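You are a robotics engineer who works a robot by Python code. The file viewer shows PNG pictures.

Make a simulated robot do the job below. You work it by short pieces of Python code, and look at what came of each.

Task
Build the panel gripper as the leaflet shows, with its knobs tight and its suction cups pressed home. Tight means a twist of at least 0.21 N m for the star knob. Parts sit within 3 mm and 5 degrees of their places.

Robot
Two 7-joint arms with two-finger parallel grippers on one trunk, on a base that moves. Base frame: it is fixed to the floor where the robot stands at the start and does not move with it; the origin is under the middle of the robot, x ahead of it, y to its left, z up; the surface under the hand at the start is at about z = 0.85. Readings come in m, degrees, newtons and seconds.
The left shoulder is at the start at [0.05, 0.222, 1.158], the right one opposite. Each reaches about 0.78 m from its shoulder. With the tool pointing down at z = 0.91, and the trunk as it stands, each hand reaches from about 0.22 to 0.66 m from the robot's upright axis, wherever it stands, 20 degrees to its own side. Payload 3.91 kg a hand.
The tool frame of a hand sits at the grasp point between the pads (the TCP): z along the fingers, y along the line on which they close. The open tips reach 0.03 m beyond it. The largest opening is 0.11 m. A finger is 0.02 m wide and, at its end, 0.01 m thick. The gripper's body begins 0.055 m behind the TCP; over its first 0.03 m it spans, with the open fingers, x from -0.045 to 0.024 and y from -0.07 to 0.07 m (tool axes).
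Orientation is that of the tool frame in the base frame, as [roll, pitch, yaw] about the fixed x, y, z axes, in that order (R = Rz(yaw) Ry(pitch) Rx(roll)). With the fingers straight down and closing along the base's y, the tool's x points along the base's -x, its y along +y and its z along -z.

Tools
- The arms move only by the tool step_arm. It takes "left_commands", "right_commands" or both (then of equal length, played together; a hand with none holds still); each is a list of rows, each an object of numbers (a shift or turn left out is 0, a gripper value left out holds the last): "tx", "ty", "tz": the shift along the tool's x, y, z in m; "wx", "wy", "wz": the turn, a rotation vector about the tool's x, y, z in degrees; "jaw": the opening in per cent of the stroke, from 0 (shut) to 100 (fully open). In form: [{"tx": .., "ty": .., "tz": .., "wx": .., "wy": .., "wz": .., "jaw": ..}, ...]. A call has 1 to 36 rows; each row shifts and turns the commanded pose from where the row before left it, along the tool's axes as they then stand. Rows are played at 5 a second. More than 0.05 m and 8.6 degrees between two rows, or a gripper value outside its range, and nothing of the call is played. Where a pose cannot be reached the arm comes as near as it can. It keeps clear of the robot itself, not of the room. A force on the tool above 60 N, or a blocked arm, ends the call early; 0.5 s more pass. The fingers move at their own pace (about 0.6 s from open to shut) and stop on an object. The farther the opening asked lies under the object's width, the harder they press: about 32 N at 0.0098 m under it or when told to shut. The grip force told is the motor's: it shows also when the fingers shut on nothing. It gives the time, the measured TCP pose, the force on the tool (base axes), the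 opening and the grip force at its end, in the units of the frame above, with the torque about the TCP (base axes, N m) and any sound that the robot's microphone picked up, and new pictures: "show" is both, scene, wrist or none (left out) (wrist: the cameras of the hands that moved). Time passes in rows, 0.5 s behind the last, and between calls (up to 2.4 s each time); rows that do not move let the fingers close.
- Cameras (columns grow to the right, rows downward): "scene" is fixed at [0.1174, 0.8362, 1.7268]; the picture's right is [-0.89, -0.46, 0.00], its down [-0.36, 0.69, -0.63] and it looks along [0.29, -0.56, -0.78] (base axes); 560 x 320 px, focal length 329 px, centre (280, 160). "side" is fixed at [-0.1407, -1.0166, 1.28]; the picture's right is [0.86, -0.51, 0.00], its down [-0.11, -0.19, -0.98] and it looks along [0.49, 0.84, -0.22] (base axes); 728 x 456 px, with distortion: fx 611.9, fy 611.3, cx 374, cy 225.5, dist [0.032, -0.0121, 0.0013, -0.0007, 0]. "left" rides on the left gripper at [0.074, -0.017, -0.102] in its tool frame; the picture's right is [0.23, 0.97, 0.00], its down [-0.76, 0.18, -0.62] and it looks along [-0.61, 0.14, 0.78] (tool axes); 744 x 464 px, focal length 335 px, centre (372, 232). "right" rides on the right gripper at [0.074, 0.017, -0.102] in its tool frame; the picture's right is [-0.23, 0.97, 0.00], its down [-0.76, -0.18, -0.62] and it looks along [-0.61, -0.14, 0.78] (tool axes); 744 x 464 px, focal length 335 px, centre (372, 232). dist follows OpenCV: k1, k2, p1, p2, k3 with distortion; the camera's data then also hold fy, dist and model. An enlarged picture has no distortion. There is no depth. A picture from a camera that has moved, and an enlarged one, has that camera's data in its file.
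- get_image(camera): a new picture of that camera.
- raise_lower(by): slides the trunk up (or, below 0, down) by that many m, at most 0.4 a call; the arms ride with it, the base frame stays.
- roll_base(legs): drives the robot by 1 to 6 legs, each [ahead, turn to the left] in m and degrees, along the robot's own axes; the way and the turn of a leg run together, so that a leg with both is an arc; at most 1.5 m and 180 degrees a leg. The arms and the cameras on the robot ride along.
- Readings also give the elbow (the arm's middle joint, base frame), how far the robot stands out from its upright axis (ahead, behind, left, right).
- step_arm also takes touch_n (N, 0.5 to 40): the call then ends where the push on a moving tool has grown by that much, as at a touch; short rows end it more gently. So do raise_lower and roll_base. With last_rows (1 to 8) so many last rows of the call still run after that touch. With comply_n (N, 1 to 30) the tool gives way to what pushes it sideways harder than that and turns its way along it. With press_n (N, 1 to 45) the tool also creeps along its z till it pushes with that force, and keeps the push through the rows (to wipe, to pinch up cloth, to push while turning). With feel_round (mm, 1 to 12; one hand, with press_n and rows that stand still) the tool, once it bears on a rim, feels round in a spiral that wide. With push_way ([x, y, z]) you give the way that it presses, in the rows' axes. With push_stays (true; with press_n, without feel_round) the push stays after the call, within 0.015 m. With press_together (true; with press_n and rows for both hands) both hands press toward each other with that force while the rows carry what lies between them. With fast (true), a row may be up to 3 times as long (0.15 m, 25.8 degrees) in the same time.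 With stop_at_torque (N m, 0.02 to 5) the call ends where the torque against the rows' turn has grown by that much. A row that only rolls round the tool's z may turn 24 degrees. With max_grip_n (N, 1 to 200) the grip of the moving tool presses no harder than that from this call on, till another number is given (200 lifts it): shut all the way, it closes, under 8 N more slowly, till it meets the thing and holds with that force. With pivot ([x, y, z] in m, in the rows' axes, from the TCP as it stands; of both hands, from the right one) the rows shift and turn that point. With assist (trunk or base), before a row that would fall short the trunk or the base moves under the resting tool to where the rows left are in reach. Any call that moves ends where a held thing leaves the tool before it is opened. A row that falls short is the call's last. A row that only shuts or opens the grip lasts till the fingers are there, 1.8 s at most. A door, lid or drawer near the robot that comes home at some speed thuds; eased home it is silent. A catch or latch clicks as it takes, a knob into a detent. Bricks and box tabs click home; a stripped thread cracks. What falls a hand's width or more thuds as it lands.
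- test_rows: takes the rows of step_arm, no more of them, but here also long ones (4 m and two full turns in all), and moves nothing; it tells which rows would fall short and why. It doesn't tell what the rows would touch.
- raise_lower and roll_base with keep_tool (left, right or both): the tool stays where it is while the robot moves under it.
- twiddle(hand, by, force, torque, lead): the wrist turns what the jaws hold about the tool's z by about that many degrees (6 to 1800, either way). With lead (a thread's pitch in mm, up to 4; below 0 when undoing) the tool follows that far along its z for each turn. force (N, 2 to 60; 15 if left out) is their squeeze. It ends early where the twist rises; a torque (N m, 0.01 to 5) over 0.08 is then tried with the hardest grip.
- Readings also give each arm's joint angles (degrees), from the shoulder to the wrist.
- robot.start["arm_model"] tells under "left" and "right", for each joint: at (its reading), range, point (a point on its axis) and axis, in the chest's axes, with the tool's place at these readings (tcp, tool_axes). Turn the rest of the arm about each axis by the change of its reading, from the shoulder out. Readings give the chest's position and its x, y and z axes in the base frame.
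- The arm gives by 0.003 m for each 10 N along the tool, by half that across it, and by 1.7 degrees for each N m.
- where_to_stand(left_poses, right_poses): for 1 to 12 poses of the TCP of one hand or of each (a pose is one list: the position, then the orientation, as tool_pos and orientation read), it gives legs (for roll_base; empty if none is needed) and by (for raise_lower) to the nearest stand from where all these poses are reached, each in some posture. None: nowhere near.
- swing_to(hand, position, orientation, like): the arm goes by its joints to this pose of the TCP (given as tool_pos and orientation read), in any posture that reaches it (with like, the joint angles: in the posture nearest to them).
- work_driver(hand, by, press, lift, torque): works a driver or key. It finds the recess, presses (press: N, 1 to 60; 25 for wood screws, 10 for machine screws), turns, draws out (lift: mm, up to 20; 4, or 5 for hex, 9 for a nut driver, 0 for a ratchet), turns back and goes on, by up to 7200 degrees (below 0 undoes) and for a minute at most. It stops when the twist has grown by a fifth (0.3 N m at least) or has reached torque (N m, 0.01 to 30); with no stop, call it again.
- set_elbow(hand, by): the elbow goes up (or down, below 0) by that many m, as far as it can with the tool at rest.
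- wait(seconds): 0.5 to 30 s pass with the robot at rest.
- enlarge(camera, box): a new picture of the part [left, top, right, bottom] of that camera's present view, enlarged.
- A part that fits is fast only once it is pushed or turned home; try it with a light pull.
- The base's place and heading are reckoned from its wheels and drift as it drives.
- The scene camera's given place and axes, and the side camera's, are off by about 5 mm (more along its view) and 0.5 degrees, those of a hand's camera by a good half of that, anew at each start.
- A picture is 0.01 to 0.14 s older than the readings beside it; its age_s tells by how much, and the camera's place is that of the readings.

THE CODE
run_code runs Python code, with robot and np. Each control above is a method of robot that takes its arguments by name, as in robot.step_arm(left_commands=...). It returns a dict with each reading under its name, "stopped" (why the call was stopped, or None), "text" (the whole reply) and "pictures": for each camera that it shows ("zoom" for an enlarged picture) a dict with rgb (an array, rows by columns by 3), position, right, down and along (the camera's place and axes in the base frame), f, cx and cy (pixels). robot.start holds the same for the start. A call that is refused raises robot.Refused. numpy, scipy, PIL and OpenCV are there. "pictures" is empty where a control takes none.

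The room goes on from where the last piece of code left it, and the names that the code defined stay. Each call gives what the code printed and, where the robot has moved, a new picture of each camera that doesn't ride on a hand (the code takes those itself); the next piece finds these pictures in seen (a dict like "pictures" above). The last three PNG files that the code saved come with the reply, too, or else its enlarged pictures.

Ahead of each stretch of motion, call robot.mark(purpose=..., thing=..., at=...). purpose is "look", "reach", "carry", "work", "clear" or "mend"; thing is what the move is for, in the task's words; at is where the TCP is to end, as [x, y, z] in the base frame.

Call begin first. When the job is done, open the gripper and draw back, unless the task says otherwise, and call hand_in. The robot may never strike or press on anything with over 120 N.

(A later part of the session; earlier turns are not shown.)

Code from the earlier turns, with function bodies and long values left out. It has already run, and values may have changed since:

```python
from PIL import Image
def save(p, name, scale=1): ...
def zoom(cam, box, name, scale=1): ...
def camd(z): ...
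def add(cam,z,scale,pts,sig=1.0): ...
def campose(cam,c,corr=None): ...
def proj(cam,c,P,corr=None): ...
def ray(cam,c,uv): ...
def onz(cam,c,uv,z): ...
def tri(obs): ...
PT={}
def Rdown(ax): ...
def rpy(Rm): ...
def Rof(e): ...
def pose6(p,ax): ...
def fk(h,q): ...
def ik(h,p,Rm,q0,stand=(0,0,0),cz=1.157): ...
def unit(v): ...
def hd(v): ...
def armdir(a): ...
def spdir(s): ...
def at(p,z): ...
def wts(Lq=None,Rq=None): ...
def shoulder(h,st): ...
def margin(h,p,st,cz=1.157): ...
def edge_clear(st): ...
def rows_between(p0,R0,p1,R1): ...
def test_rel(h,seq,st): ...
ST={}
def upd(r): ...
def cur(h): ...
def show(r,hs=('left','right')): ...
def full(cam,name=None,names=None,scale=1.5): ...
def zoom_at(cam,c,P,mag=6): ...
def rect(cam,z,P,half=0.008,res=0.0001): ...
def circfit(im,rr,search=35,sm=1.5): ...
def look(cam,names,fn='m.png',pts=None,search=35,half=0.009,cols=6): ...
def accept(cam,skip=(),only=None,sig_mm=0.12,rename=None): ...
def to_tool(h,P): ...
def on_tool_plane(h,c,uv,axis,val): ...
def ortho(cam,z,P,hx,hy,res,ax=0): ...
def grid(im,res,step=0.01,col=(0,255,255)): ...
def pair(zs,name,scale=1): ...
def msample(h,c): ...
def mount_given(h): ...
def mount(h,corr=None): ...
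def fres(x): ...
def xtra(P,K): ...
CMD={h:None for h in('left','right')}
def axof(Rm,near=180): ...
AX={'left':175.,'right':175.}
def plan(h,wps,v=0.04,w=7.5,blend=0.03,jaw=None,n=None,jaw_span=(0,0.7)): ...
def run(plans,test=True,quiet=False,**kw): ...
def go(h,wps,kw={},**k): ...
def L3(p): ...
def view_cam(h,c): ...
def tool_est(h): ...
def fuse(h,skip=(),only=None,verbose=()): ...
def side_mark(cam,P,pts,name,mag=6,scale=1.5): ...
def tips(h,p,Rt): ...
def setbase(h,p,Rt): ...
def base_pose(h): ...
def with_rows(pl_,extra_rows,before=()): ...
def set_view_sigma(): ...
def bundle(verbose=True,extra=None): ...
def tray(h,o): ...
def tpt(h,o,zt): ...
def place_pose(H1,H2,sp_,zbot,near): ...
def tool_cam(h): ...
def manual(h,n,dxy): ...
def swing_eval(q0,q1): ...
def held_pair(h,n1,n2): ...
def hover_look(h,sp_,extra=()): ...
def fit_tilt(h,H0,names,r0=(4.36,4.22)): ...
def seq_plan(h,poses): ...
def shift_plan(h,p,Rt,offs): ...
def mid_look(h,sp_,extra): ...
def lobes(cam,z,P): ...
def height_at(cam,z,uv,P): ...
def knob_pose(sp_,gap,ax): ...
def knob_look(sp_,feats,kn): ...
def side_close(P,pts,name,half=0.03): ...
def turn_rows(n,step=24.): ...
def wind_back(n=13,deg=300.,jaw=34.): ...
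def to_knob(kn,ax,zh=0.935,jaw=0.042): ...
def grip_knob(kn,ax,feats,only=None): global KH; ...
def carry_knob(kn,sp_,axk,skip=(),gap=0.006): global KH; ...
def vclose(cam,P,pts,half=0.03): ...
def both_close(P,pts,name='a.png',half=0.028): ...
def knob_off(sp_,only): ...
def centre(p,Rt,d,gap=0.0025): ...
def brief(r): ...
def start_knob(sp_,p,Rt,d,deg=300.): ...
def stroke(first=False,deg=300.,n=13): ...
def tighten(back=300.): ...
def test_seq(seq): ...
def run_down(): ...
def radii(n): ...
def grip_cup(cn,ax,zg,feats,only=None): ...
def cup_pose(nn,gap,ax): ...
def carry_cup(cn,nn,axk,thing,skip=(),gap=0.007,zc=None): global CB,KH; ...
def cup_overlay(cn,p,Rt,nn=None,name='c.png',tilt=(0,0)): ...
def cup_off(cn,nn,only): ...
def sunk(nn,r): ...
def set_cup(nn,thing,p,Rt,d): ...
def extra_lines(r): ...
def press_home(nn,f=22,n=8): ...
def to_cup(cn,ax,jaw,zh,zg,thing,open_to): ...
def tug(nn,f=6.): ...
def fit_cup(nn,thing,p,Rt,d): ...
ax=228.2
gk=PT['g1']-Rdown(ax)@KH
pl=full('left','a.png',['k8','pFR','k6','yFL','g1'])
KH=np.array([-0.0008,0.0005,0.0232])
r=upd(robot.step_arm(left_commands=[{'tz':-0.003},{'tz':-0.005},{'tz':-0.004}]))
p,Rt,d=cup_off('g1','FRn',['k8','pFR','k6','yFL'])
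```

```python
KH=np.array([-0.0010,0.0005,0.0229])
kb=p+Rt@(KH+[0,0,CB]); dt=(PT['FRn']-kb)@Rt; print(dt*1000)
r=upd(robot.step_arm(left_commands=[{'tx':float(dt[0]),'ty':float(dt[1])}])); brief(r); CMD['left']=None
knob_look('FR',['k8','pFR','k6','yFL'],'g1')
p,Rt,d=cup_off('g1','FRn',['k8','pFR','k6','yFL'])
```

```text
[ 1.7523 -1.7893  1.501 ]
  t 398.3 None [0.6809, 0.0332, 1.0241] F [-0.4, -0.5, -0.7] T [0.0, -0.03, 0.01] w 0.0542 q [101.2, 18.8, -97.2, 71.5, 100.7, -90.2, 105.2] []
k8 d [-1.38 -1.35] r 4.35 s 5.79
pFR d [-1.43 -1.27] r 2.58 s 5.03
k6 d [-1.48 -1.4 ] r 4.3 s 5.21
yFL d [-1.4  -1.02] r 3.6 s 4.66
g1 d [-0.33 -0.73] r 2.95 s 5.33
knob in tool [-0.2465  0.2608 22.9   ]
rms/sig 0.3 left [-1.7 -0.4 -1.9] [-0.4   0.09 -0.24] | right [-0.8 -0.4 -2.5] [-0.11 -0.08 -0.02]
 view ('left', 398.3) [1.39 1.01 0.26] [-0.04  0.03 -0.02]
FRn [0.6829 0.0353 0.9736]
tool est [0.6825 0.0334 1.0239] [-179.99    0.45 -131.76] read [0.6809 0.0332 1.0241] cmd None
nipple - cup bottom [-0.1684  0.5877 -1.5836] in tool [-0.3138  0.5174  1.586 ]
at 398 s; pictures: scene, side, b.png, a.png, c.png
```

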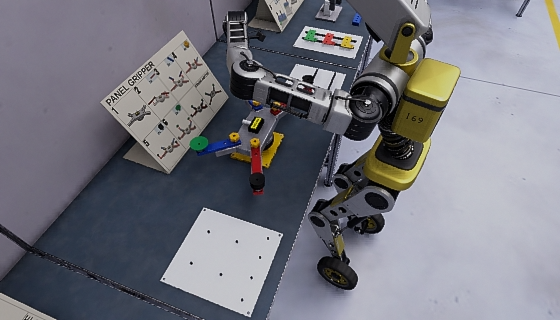

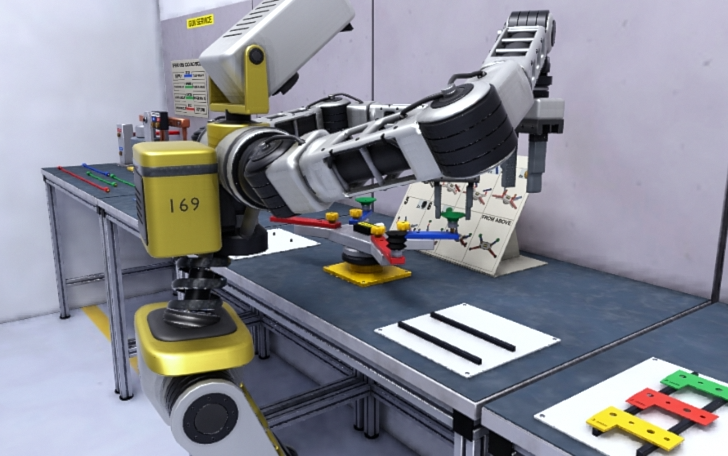

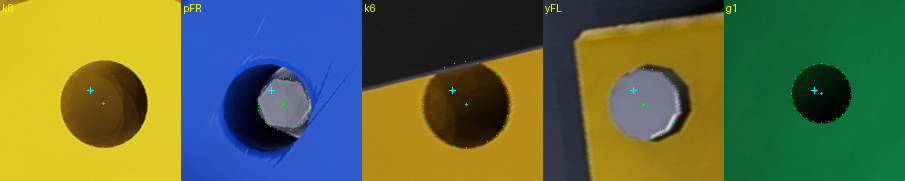

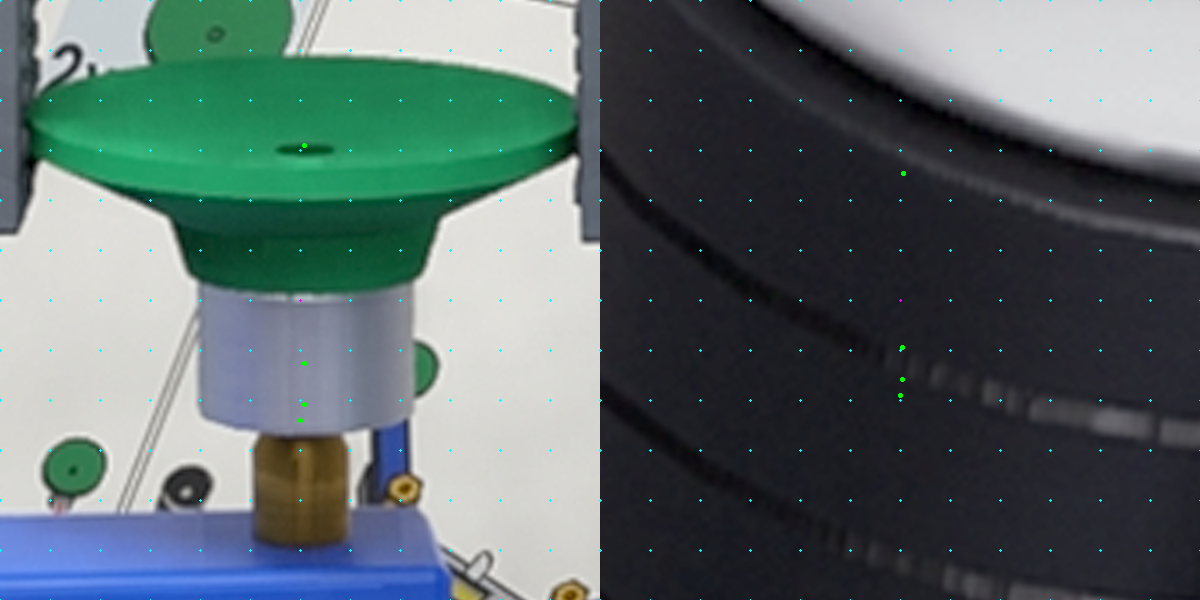

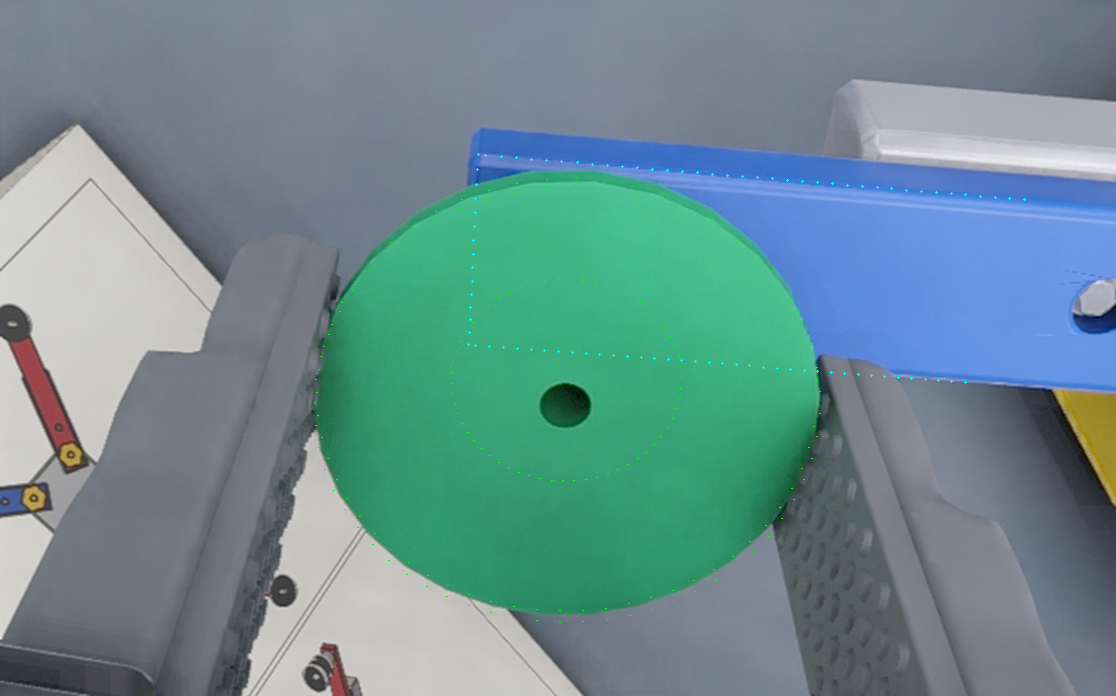

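```python
d2=d*np.array([0.6,0.6,1])
r=set_cup('FRn','green suction cup',p,Rt,d2)
if sunk('FRn',r)>0.0035 and r['left_wrist_force'][2]<3.5:
    r=press_home('FRn',n=8)
    if 'snap' in r['text']:
        dz=0.0108*r['left_wrist_force'][2]/21.8
        r=upd(robot.step_arm(left_commands=[{'tz':-dz/4}]*4+[{},{},{}])); brief(r); extra_lines(r); print('sunk mm',sunk('FRn',r)*1000)
both_close(PT['FRn']+[0,0,0.006],[],'a.png',0.03)
```

```text
t 400.0 None [0.6818, 0.0346, 1.0107] F [-0.2, 1.9, 3.8] T [0.07, 0.03, 0.02] w 0.0542 q [99.9, 19.0, -97.5, 71.9, 99.7, -89.1, 105.3] ['heard: snap']
sunk mm 11.61232044828564
at 400 s; pictures: scene, side, a.png
```

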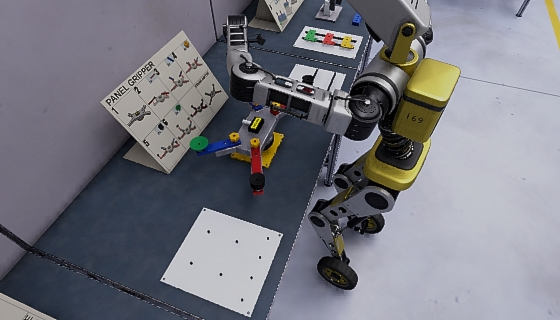

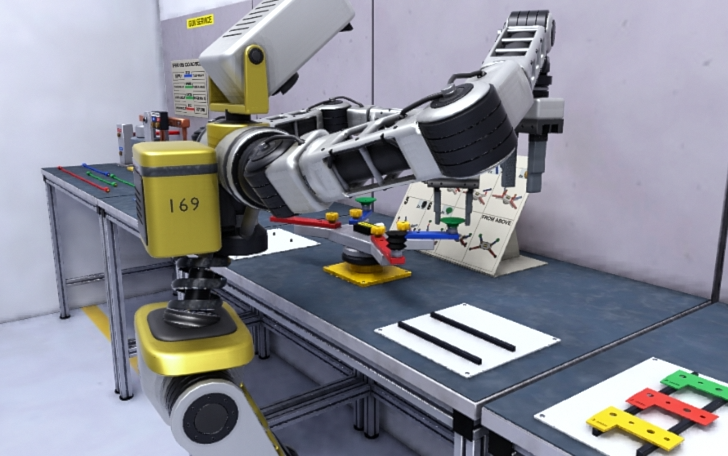

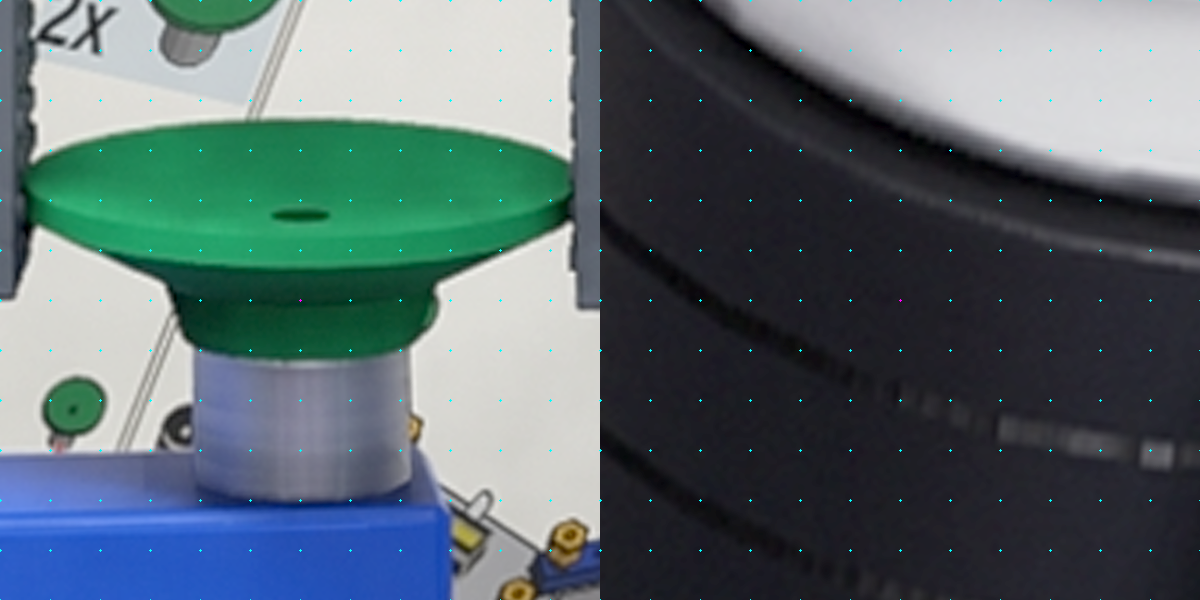

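```python
r=upd(robot.step_arm(left_commands=[{'tz':-0.0018}]*2+[{},{},{}])); brief(r); extra_lines(r); print('sunk mm',sunk('FRn',r)*1000)
both_close(PT['FRn']+[0,0,0.006],[],'a.png',0.03)
```

```text
t 401.0 None [0.6818, 0.0346, 1.0107] F [-1.0, 2.8, -2.0] T [0.05, -0.02, 0.0] w 0.0542 q [99.8, 19.0, -97.5, 71.9, 99.7, -89.1, 105.3] []
[] mean F [-1.38, 2.42, -1.93]
sunk mm 11.61232044828564
at 401 s; pictures: scene, side, a.png
```

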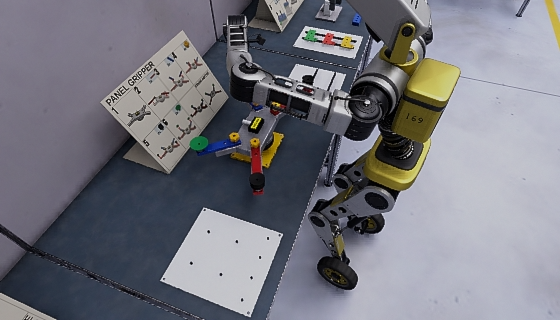

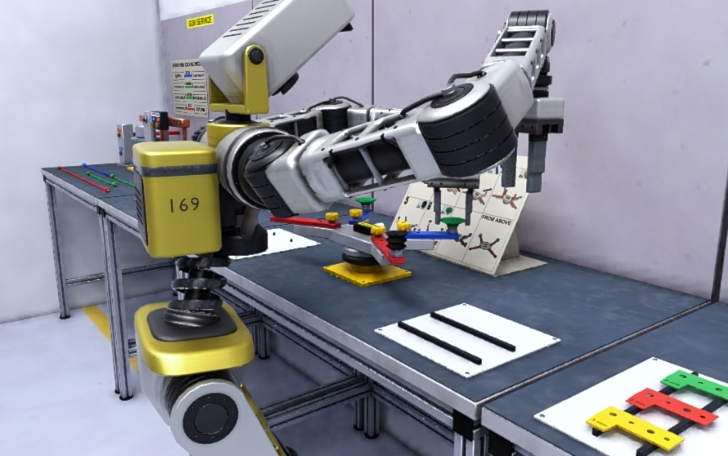

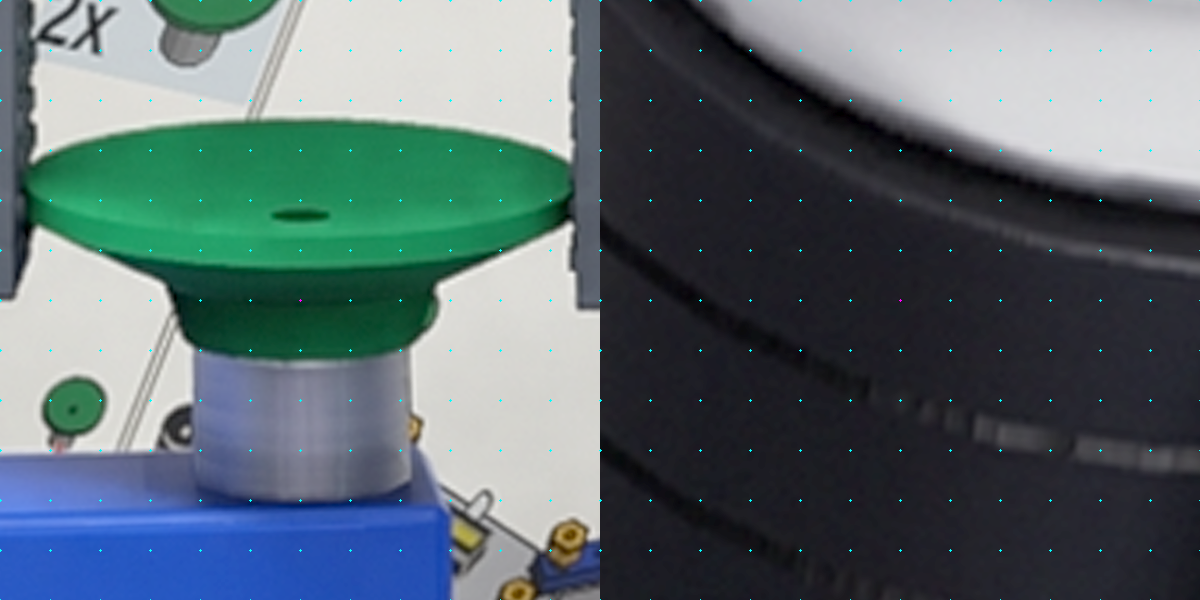

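```python
r=upd(robot.step_arm(left_commands=[{'tz':-0.0011},{},{},{}])); brief(r); extra_lines(r); print('sunk mm',sunk('FRn',r)*1000)
both_close(PT['FRn']+[0,0,0.006],[],'a.png',0.03)
```

```text
t 401.9 None [0.6818, 0.0346, 1.0107] F [-2.6, 3.2, -5.5] T [-0.04, -0.11, 0.02] w 0.0542 q [99.8, 19.0, -97.4, 71.9, 99.7, -89.2, 105.4] []
[] mean F [-1.52, 2.13, -5.41]
sunk mm 11.61232044828564
at 402 s; pictures: scene, side, a.png
```

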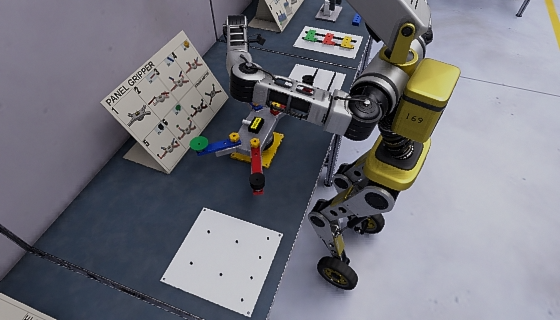

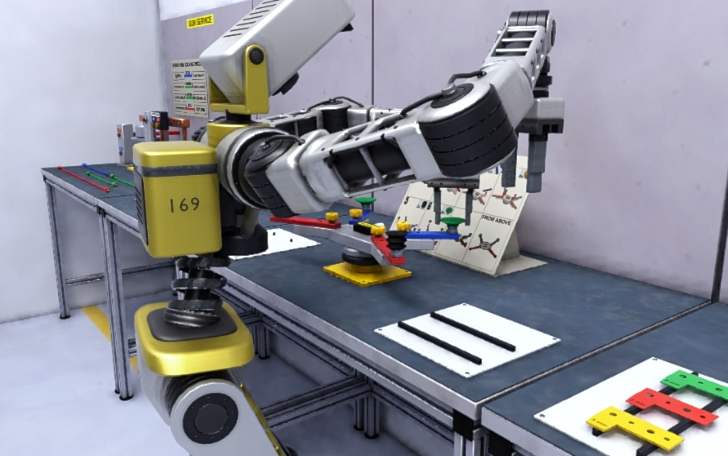

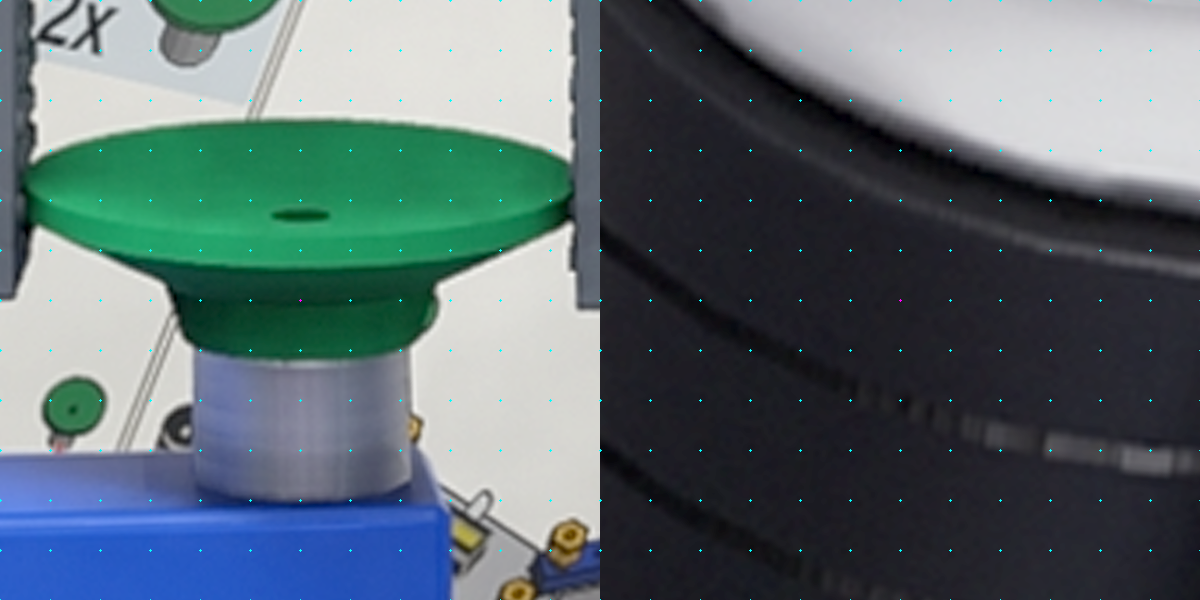

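```python
CMD['left']=None
p=np.array(ST['left_tool_pos']); ax=AX['left']
end=np.array([0.48,0.25,1.17])
pl=with_rows(plan('left',[(at(p,1.108),ax),(end,200.)],blend=0.03),[],before=[{'tz':0.003},{},{'jaw':66.}])
t=robot.test_rows(left_commands=pl[0])['text']; print(len(pl[0]),t)
if 'every row is in reach' in t:
    robot.mark(purpose='clear',thing='green suction cup',at=L3(end))
    r=run({'left':pl})
both_close(PT['FRn']+[0,0,0.006],[],'a.png',0.03)
pl=full('left','b.png',[])
```

```text
15 every row is in reach
t 405.7 stopped: None
  left [0.4809, 0.2499, 1.1699] [-179.8, 0.0, -159.9] F [0.2, -0.1, -0.1] T [0.0, -0.03, -0.01] w 0.0724 0.0 q [122.9, 68.4, -83.8, 118.6, 120.6, -114.8, 82.8]
  > left joints allow a turn about the tool's z of: [250.0, -90.0]
at 406 s; pictures: scene, side, a.png, b.png
```

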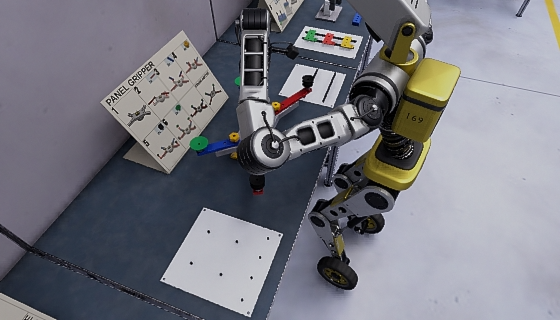

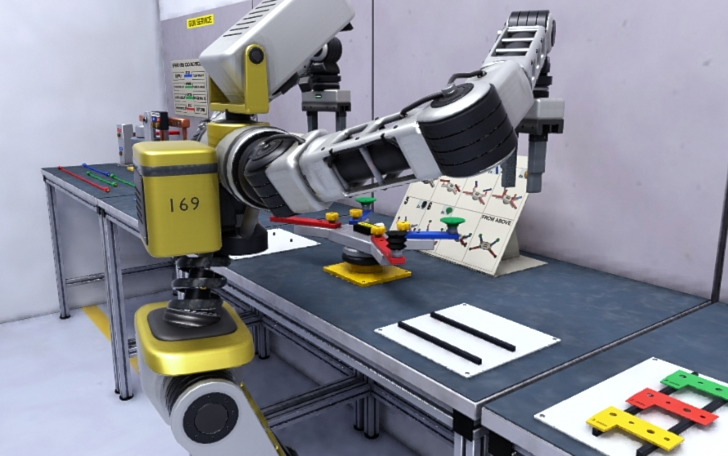

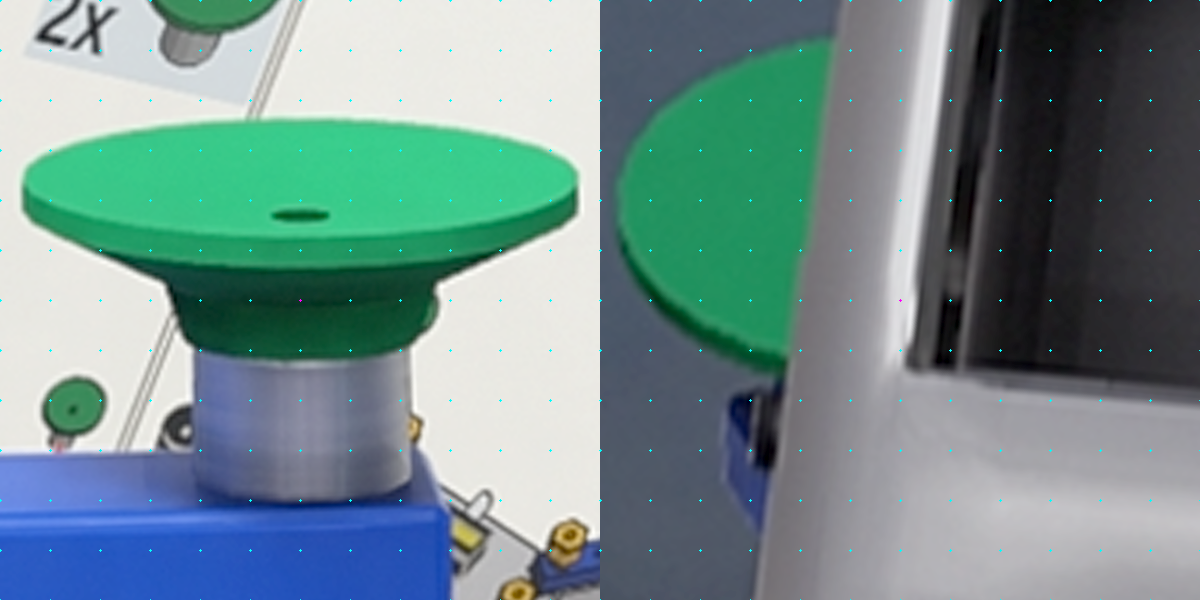

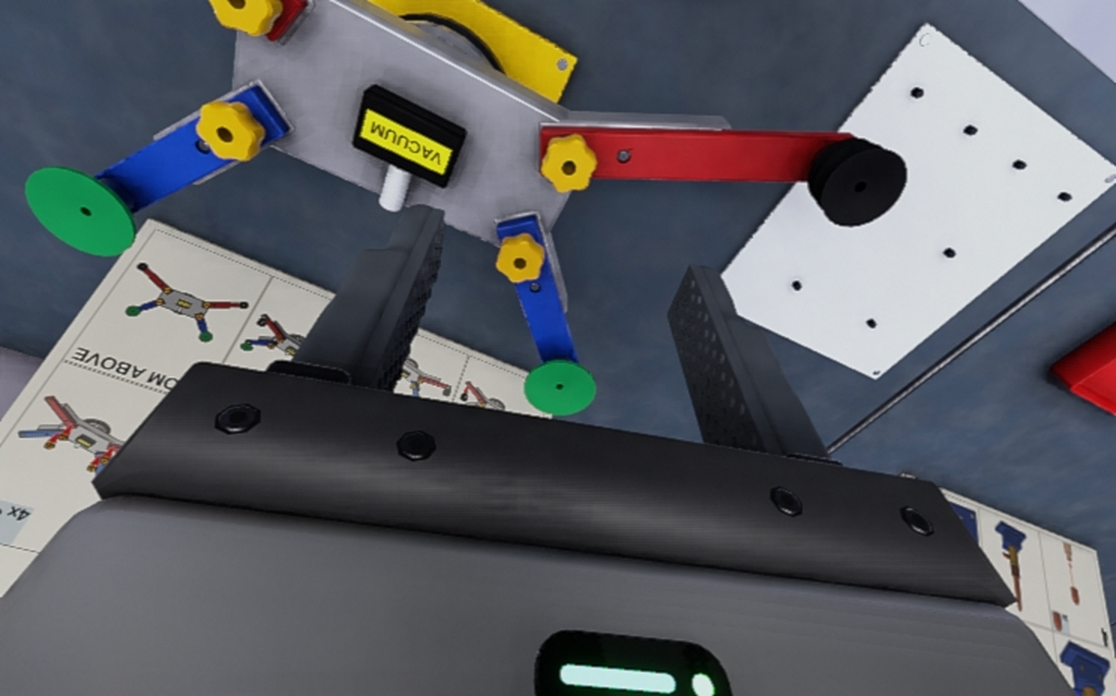

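```python
zoom('side',[260,170,540,300],'a.png',2)
zoom('scene',[95,25,235,175],'b.png',2)
ims=[vclose('side',PT[k]+[0,0,-0.012],[],0.03)[0] for k in ['k5','k6','k7','k8']]
Image.fromarray(np.concatenate([np.concatenate(ims[:2],1),np.concatenate(ims[2:],1)],0)).resize((1000,1000)).save('c.png')
print({k:np.round(PT[k],4) for k in ['k5','k6','k7','k8']})
```

```text
{'k5': array([0.4999, 0.2654, 0.9834]), 'k6': array([0.5695, 0.2738, 0.9835]), 'k7': array([0.5217, 0.0867, 0.9836]), 'k8': array([0.5911, 0.0951, 0.9835])}
at 406 s; pictures: a.png, b.png, c.png
```

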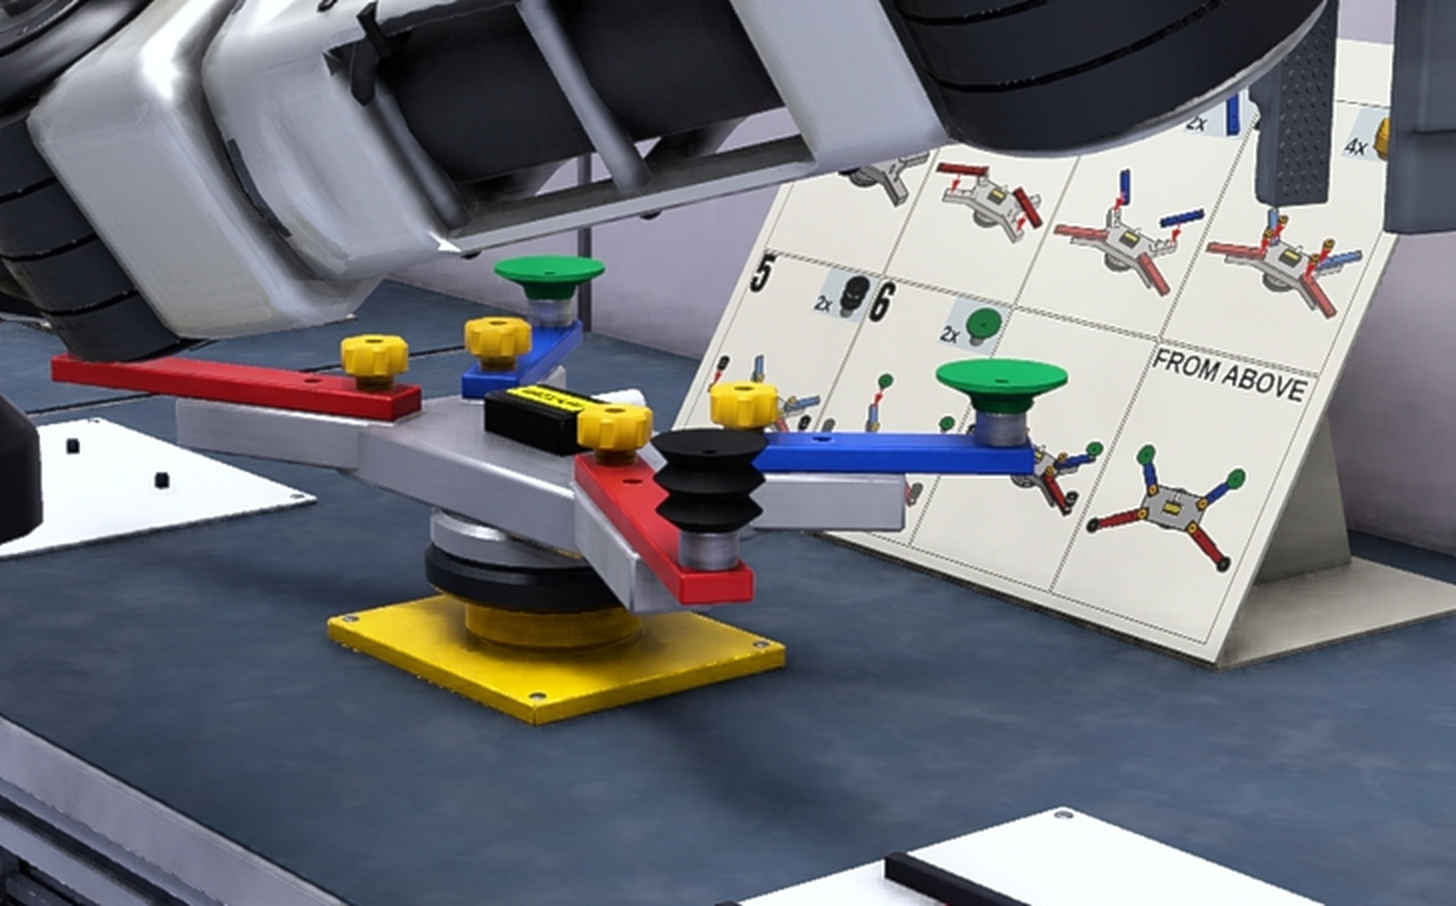

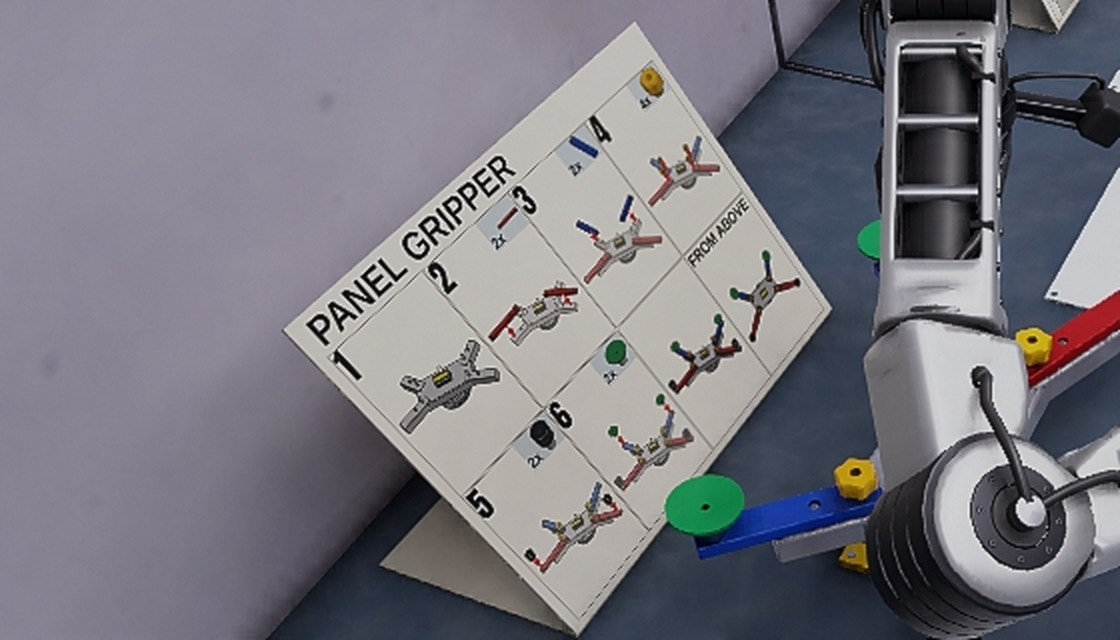

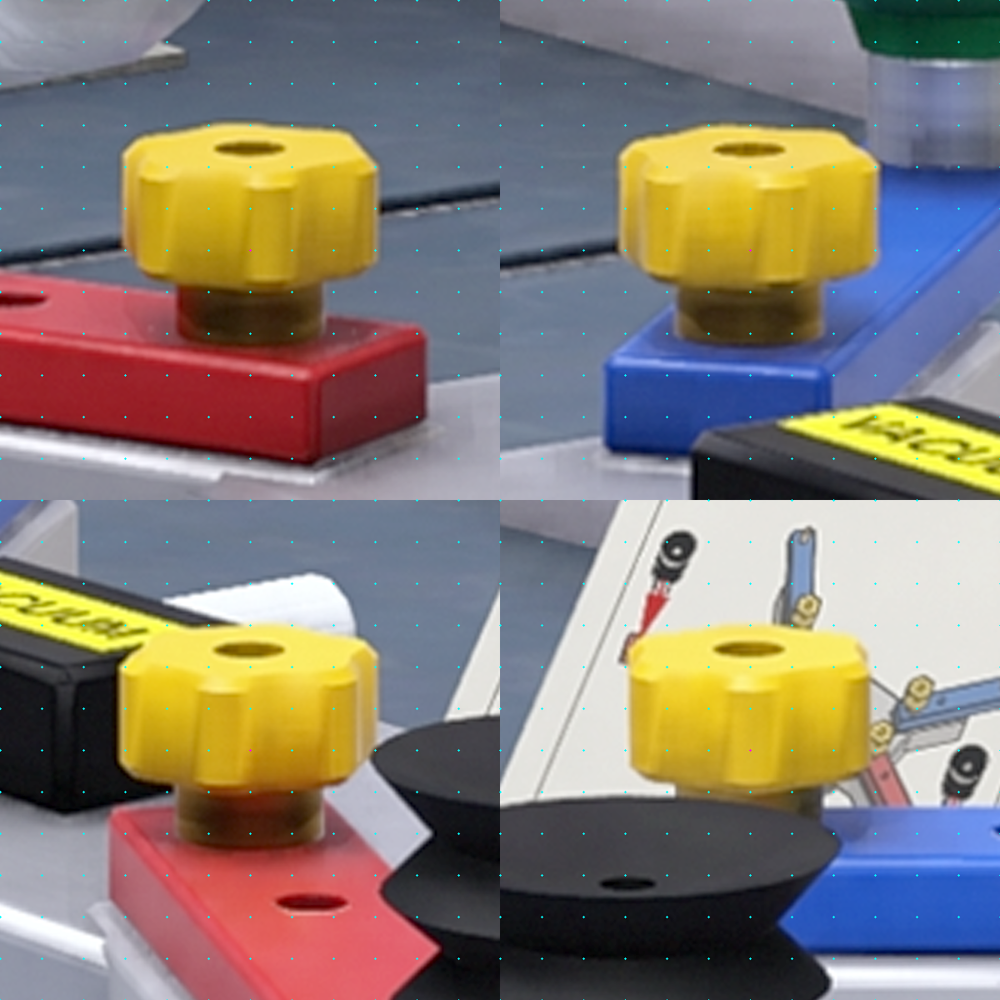

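Request:
hand_in()

```text
Handed in.
```

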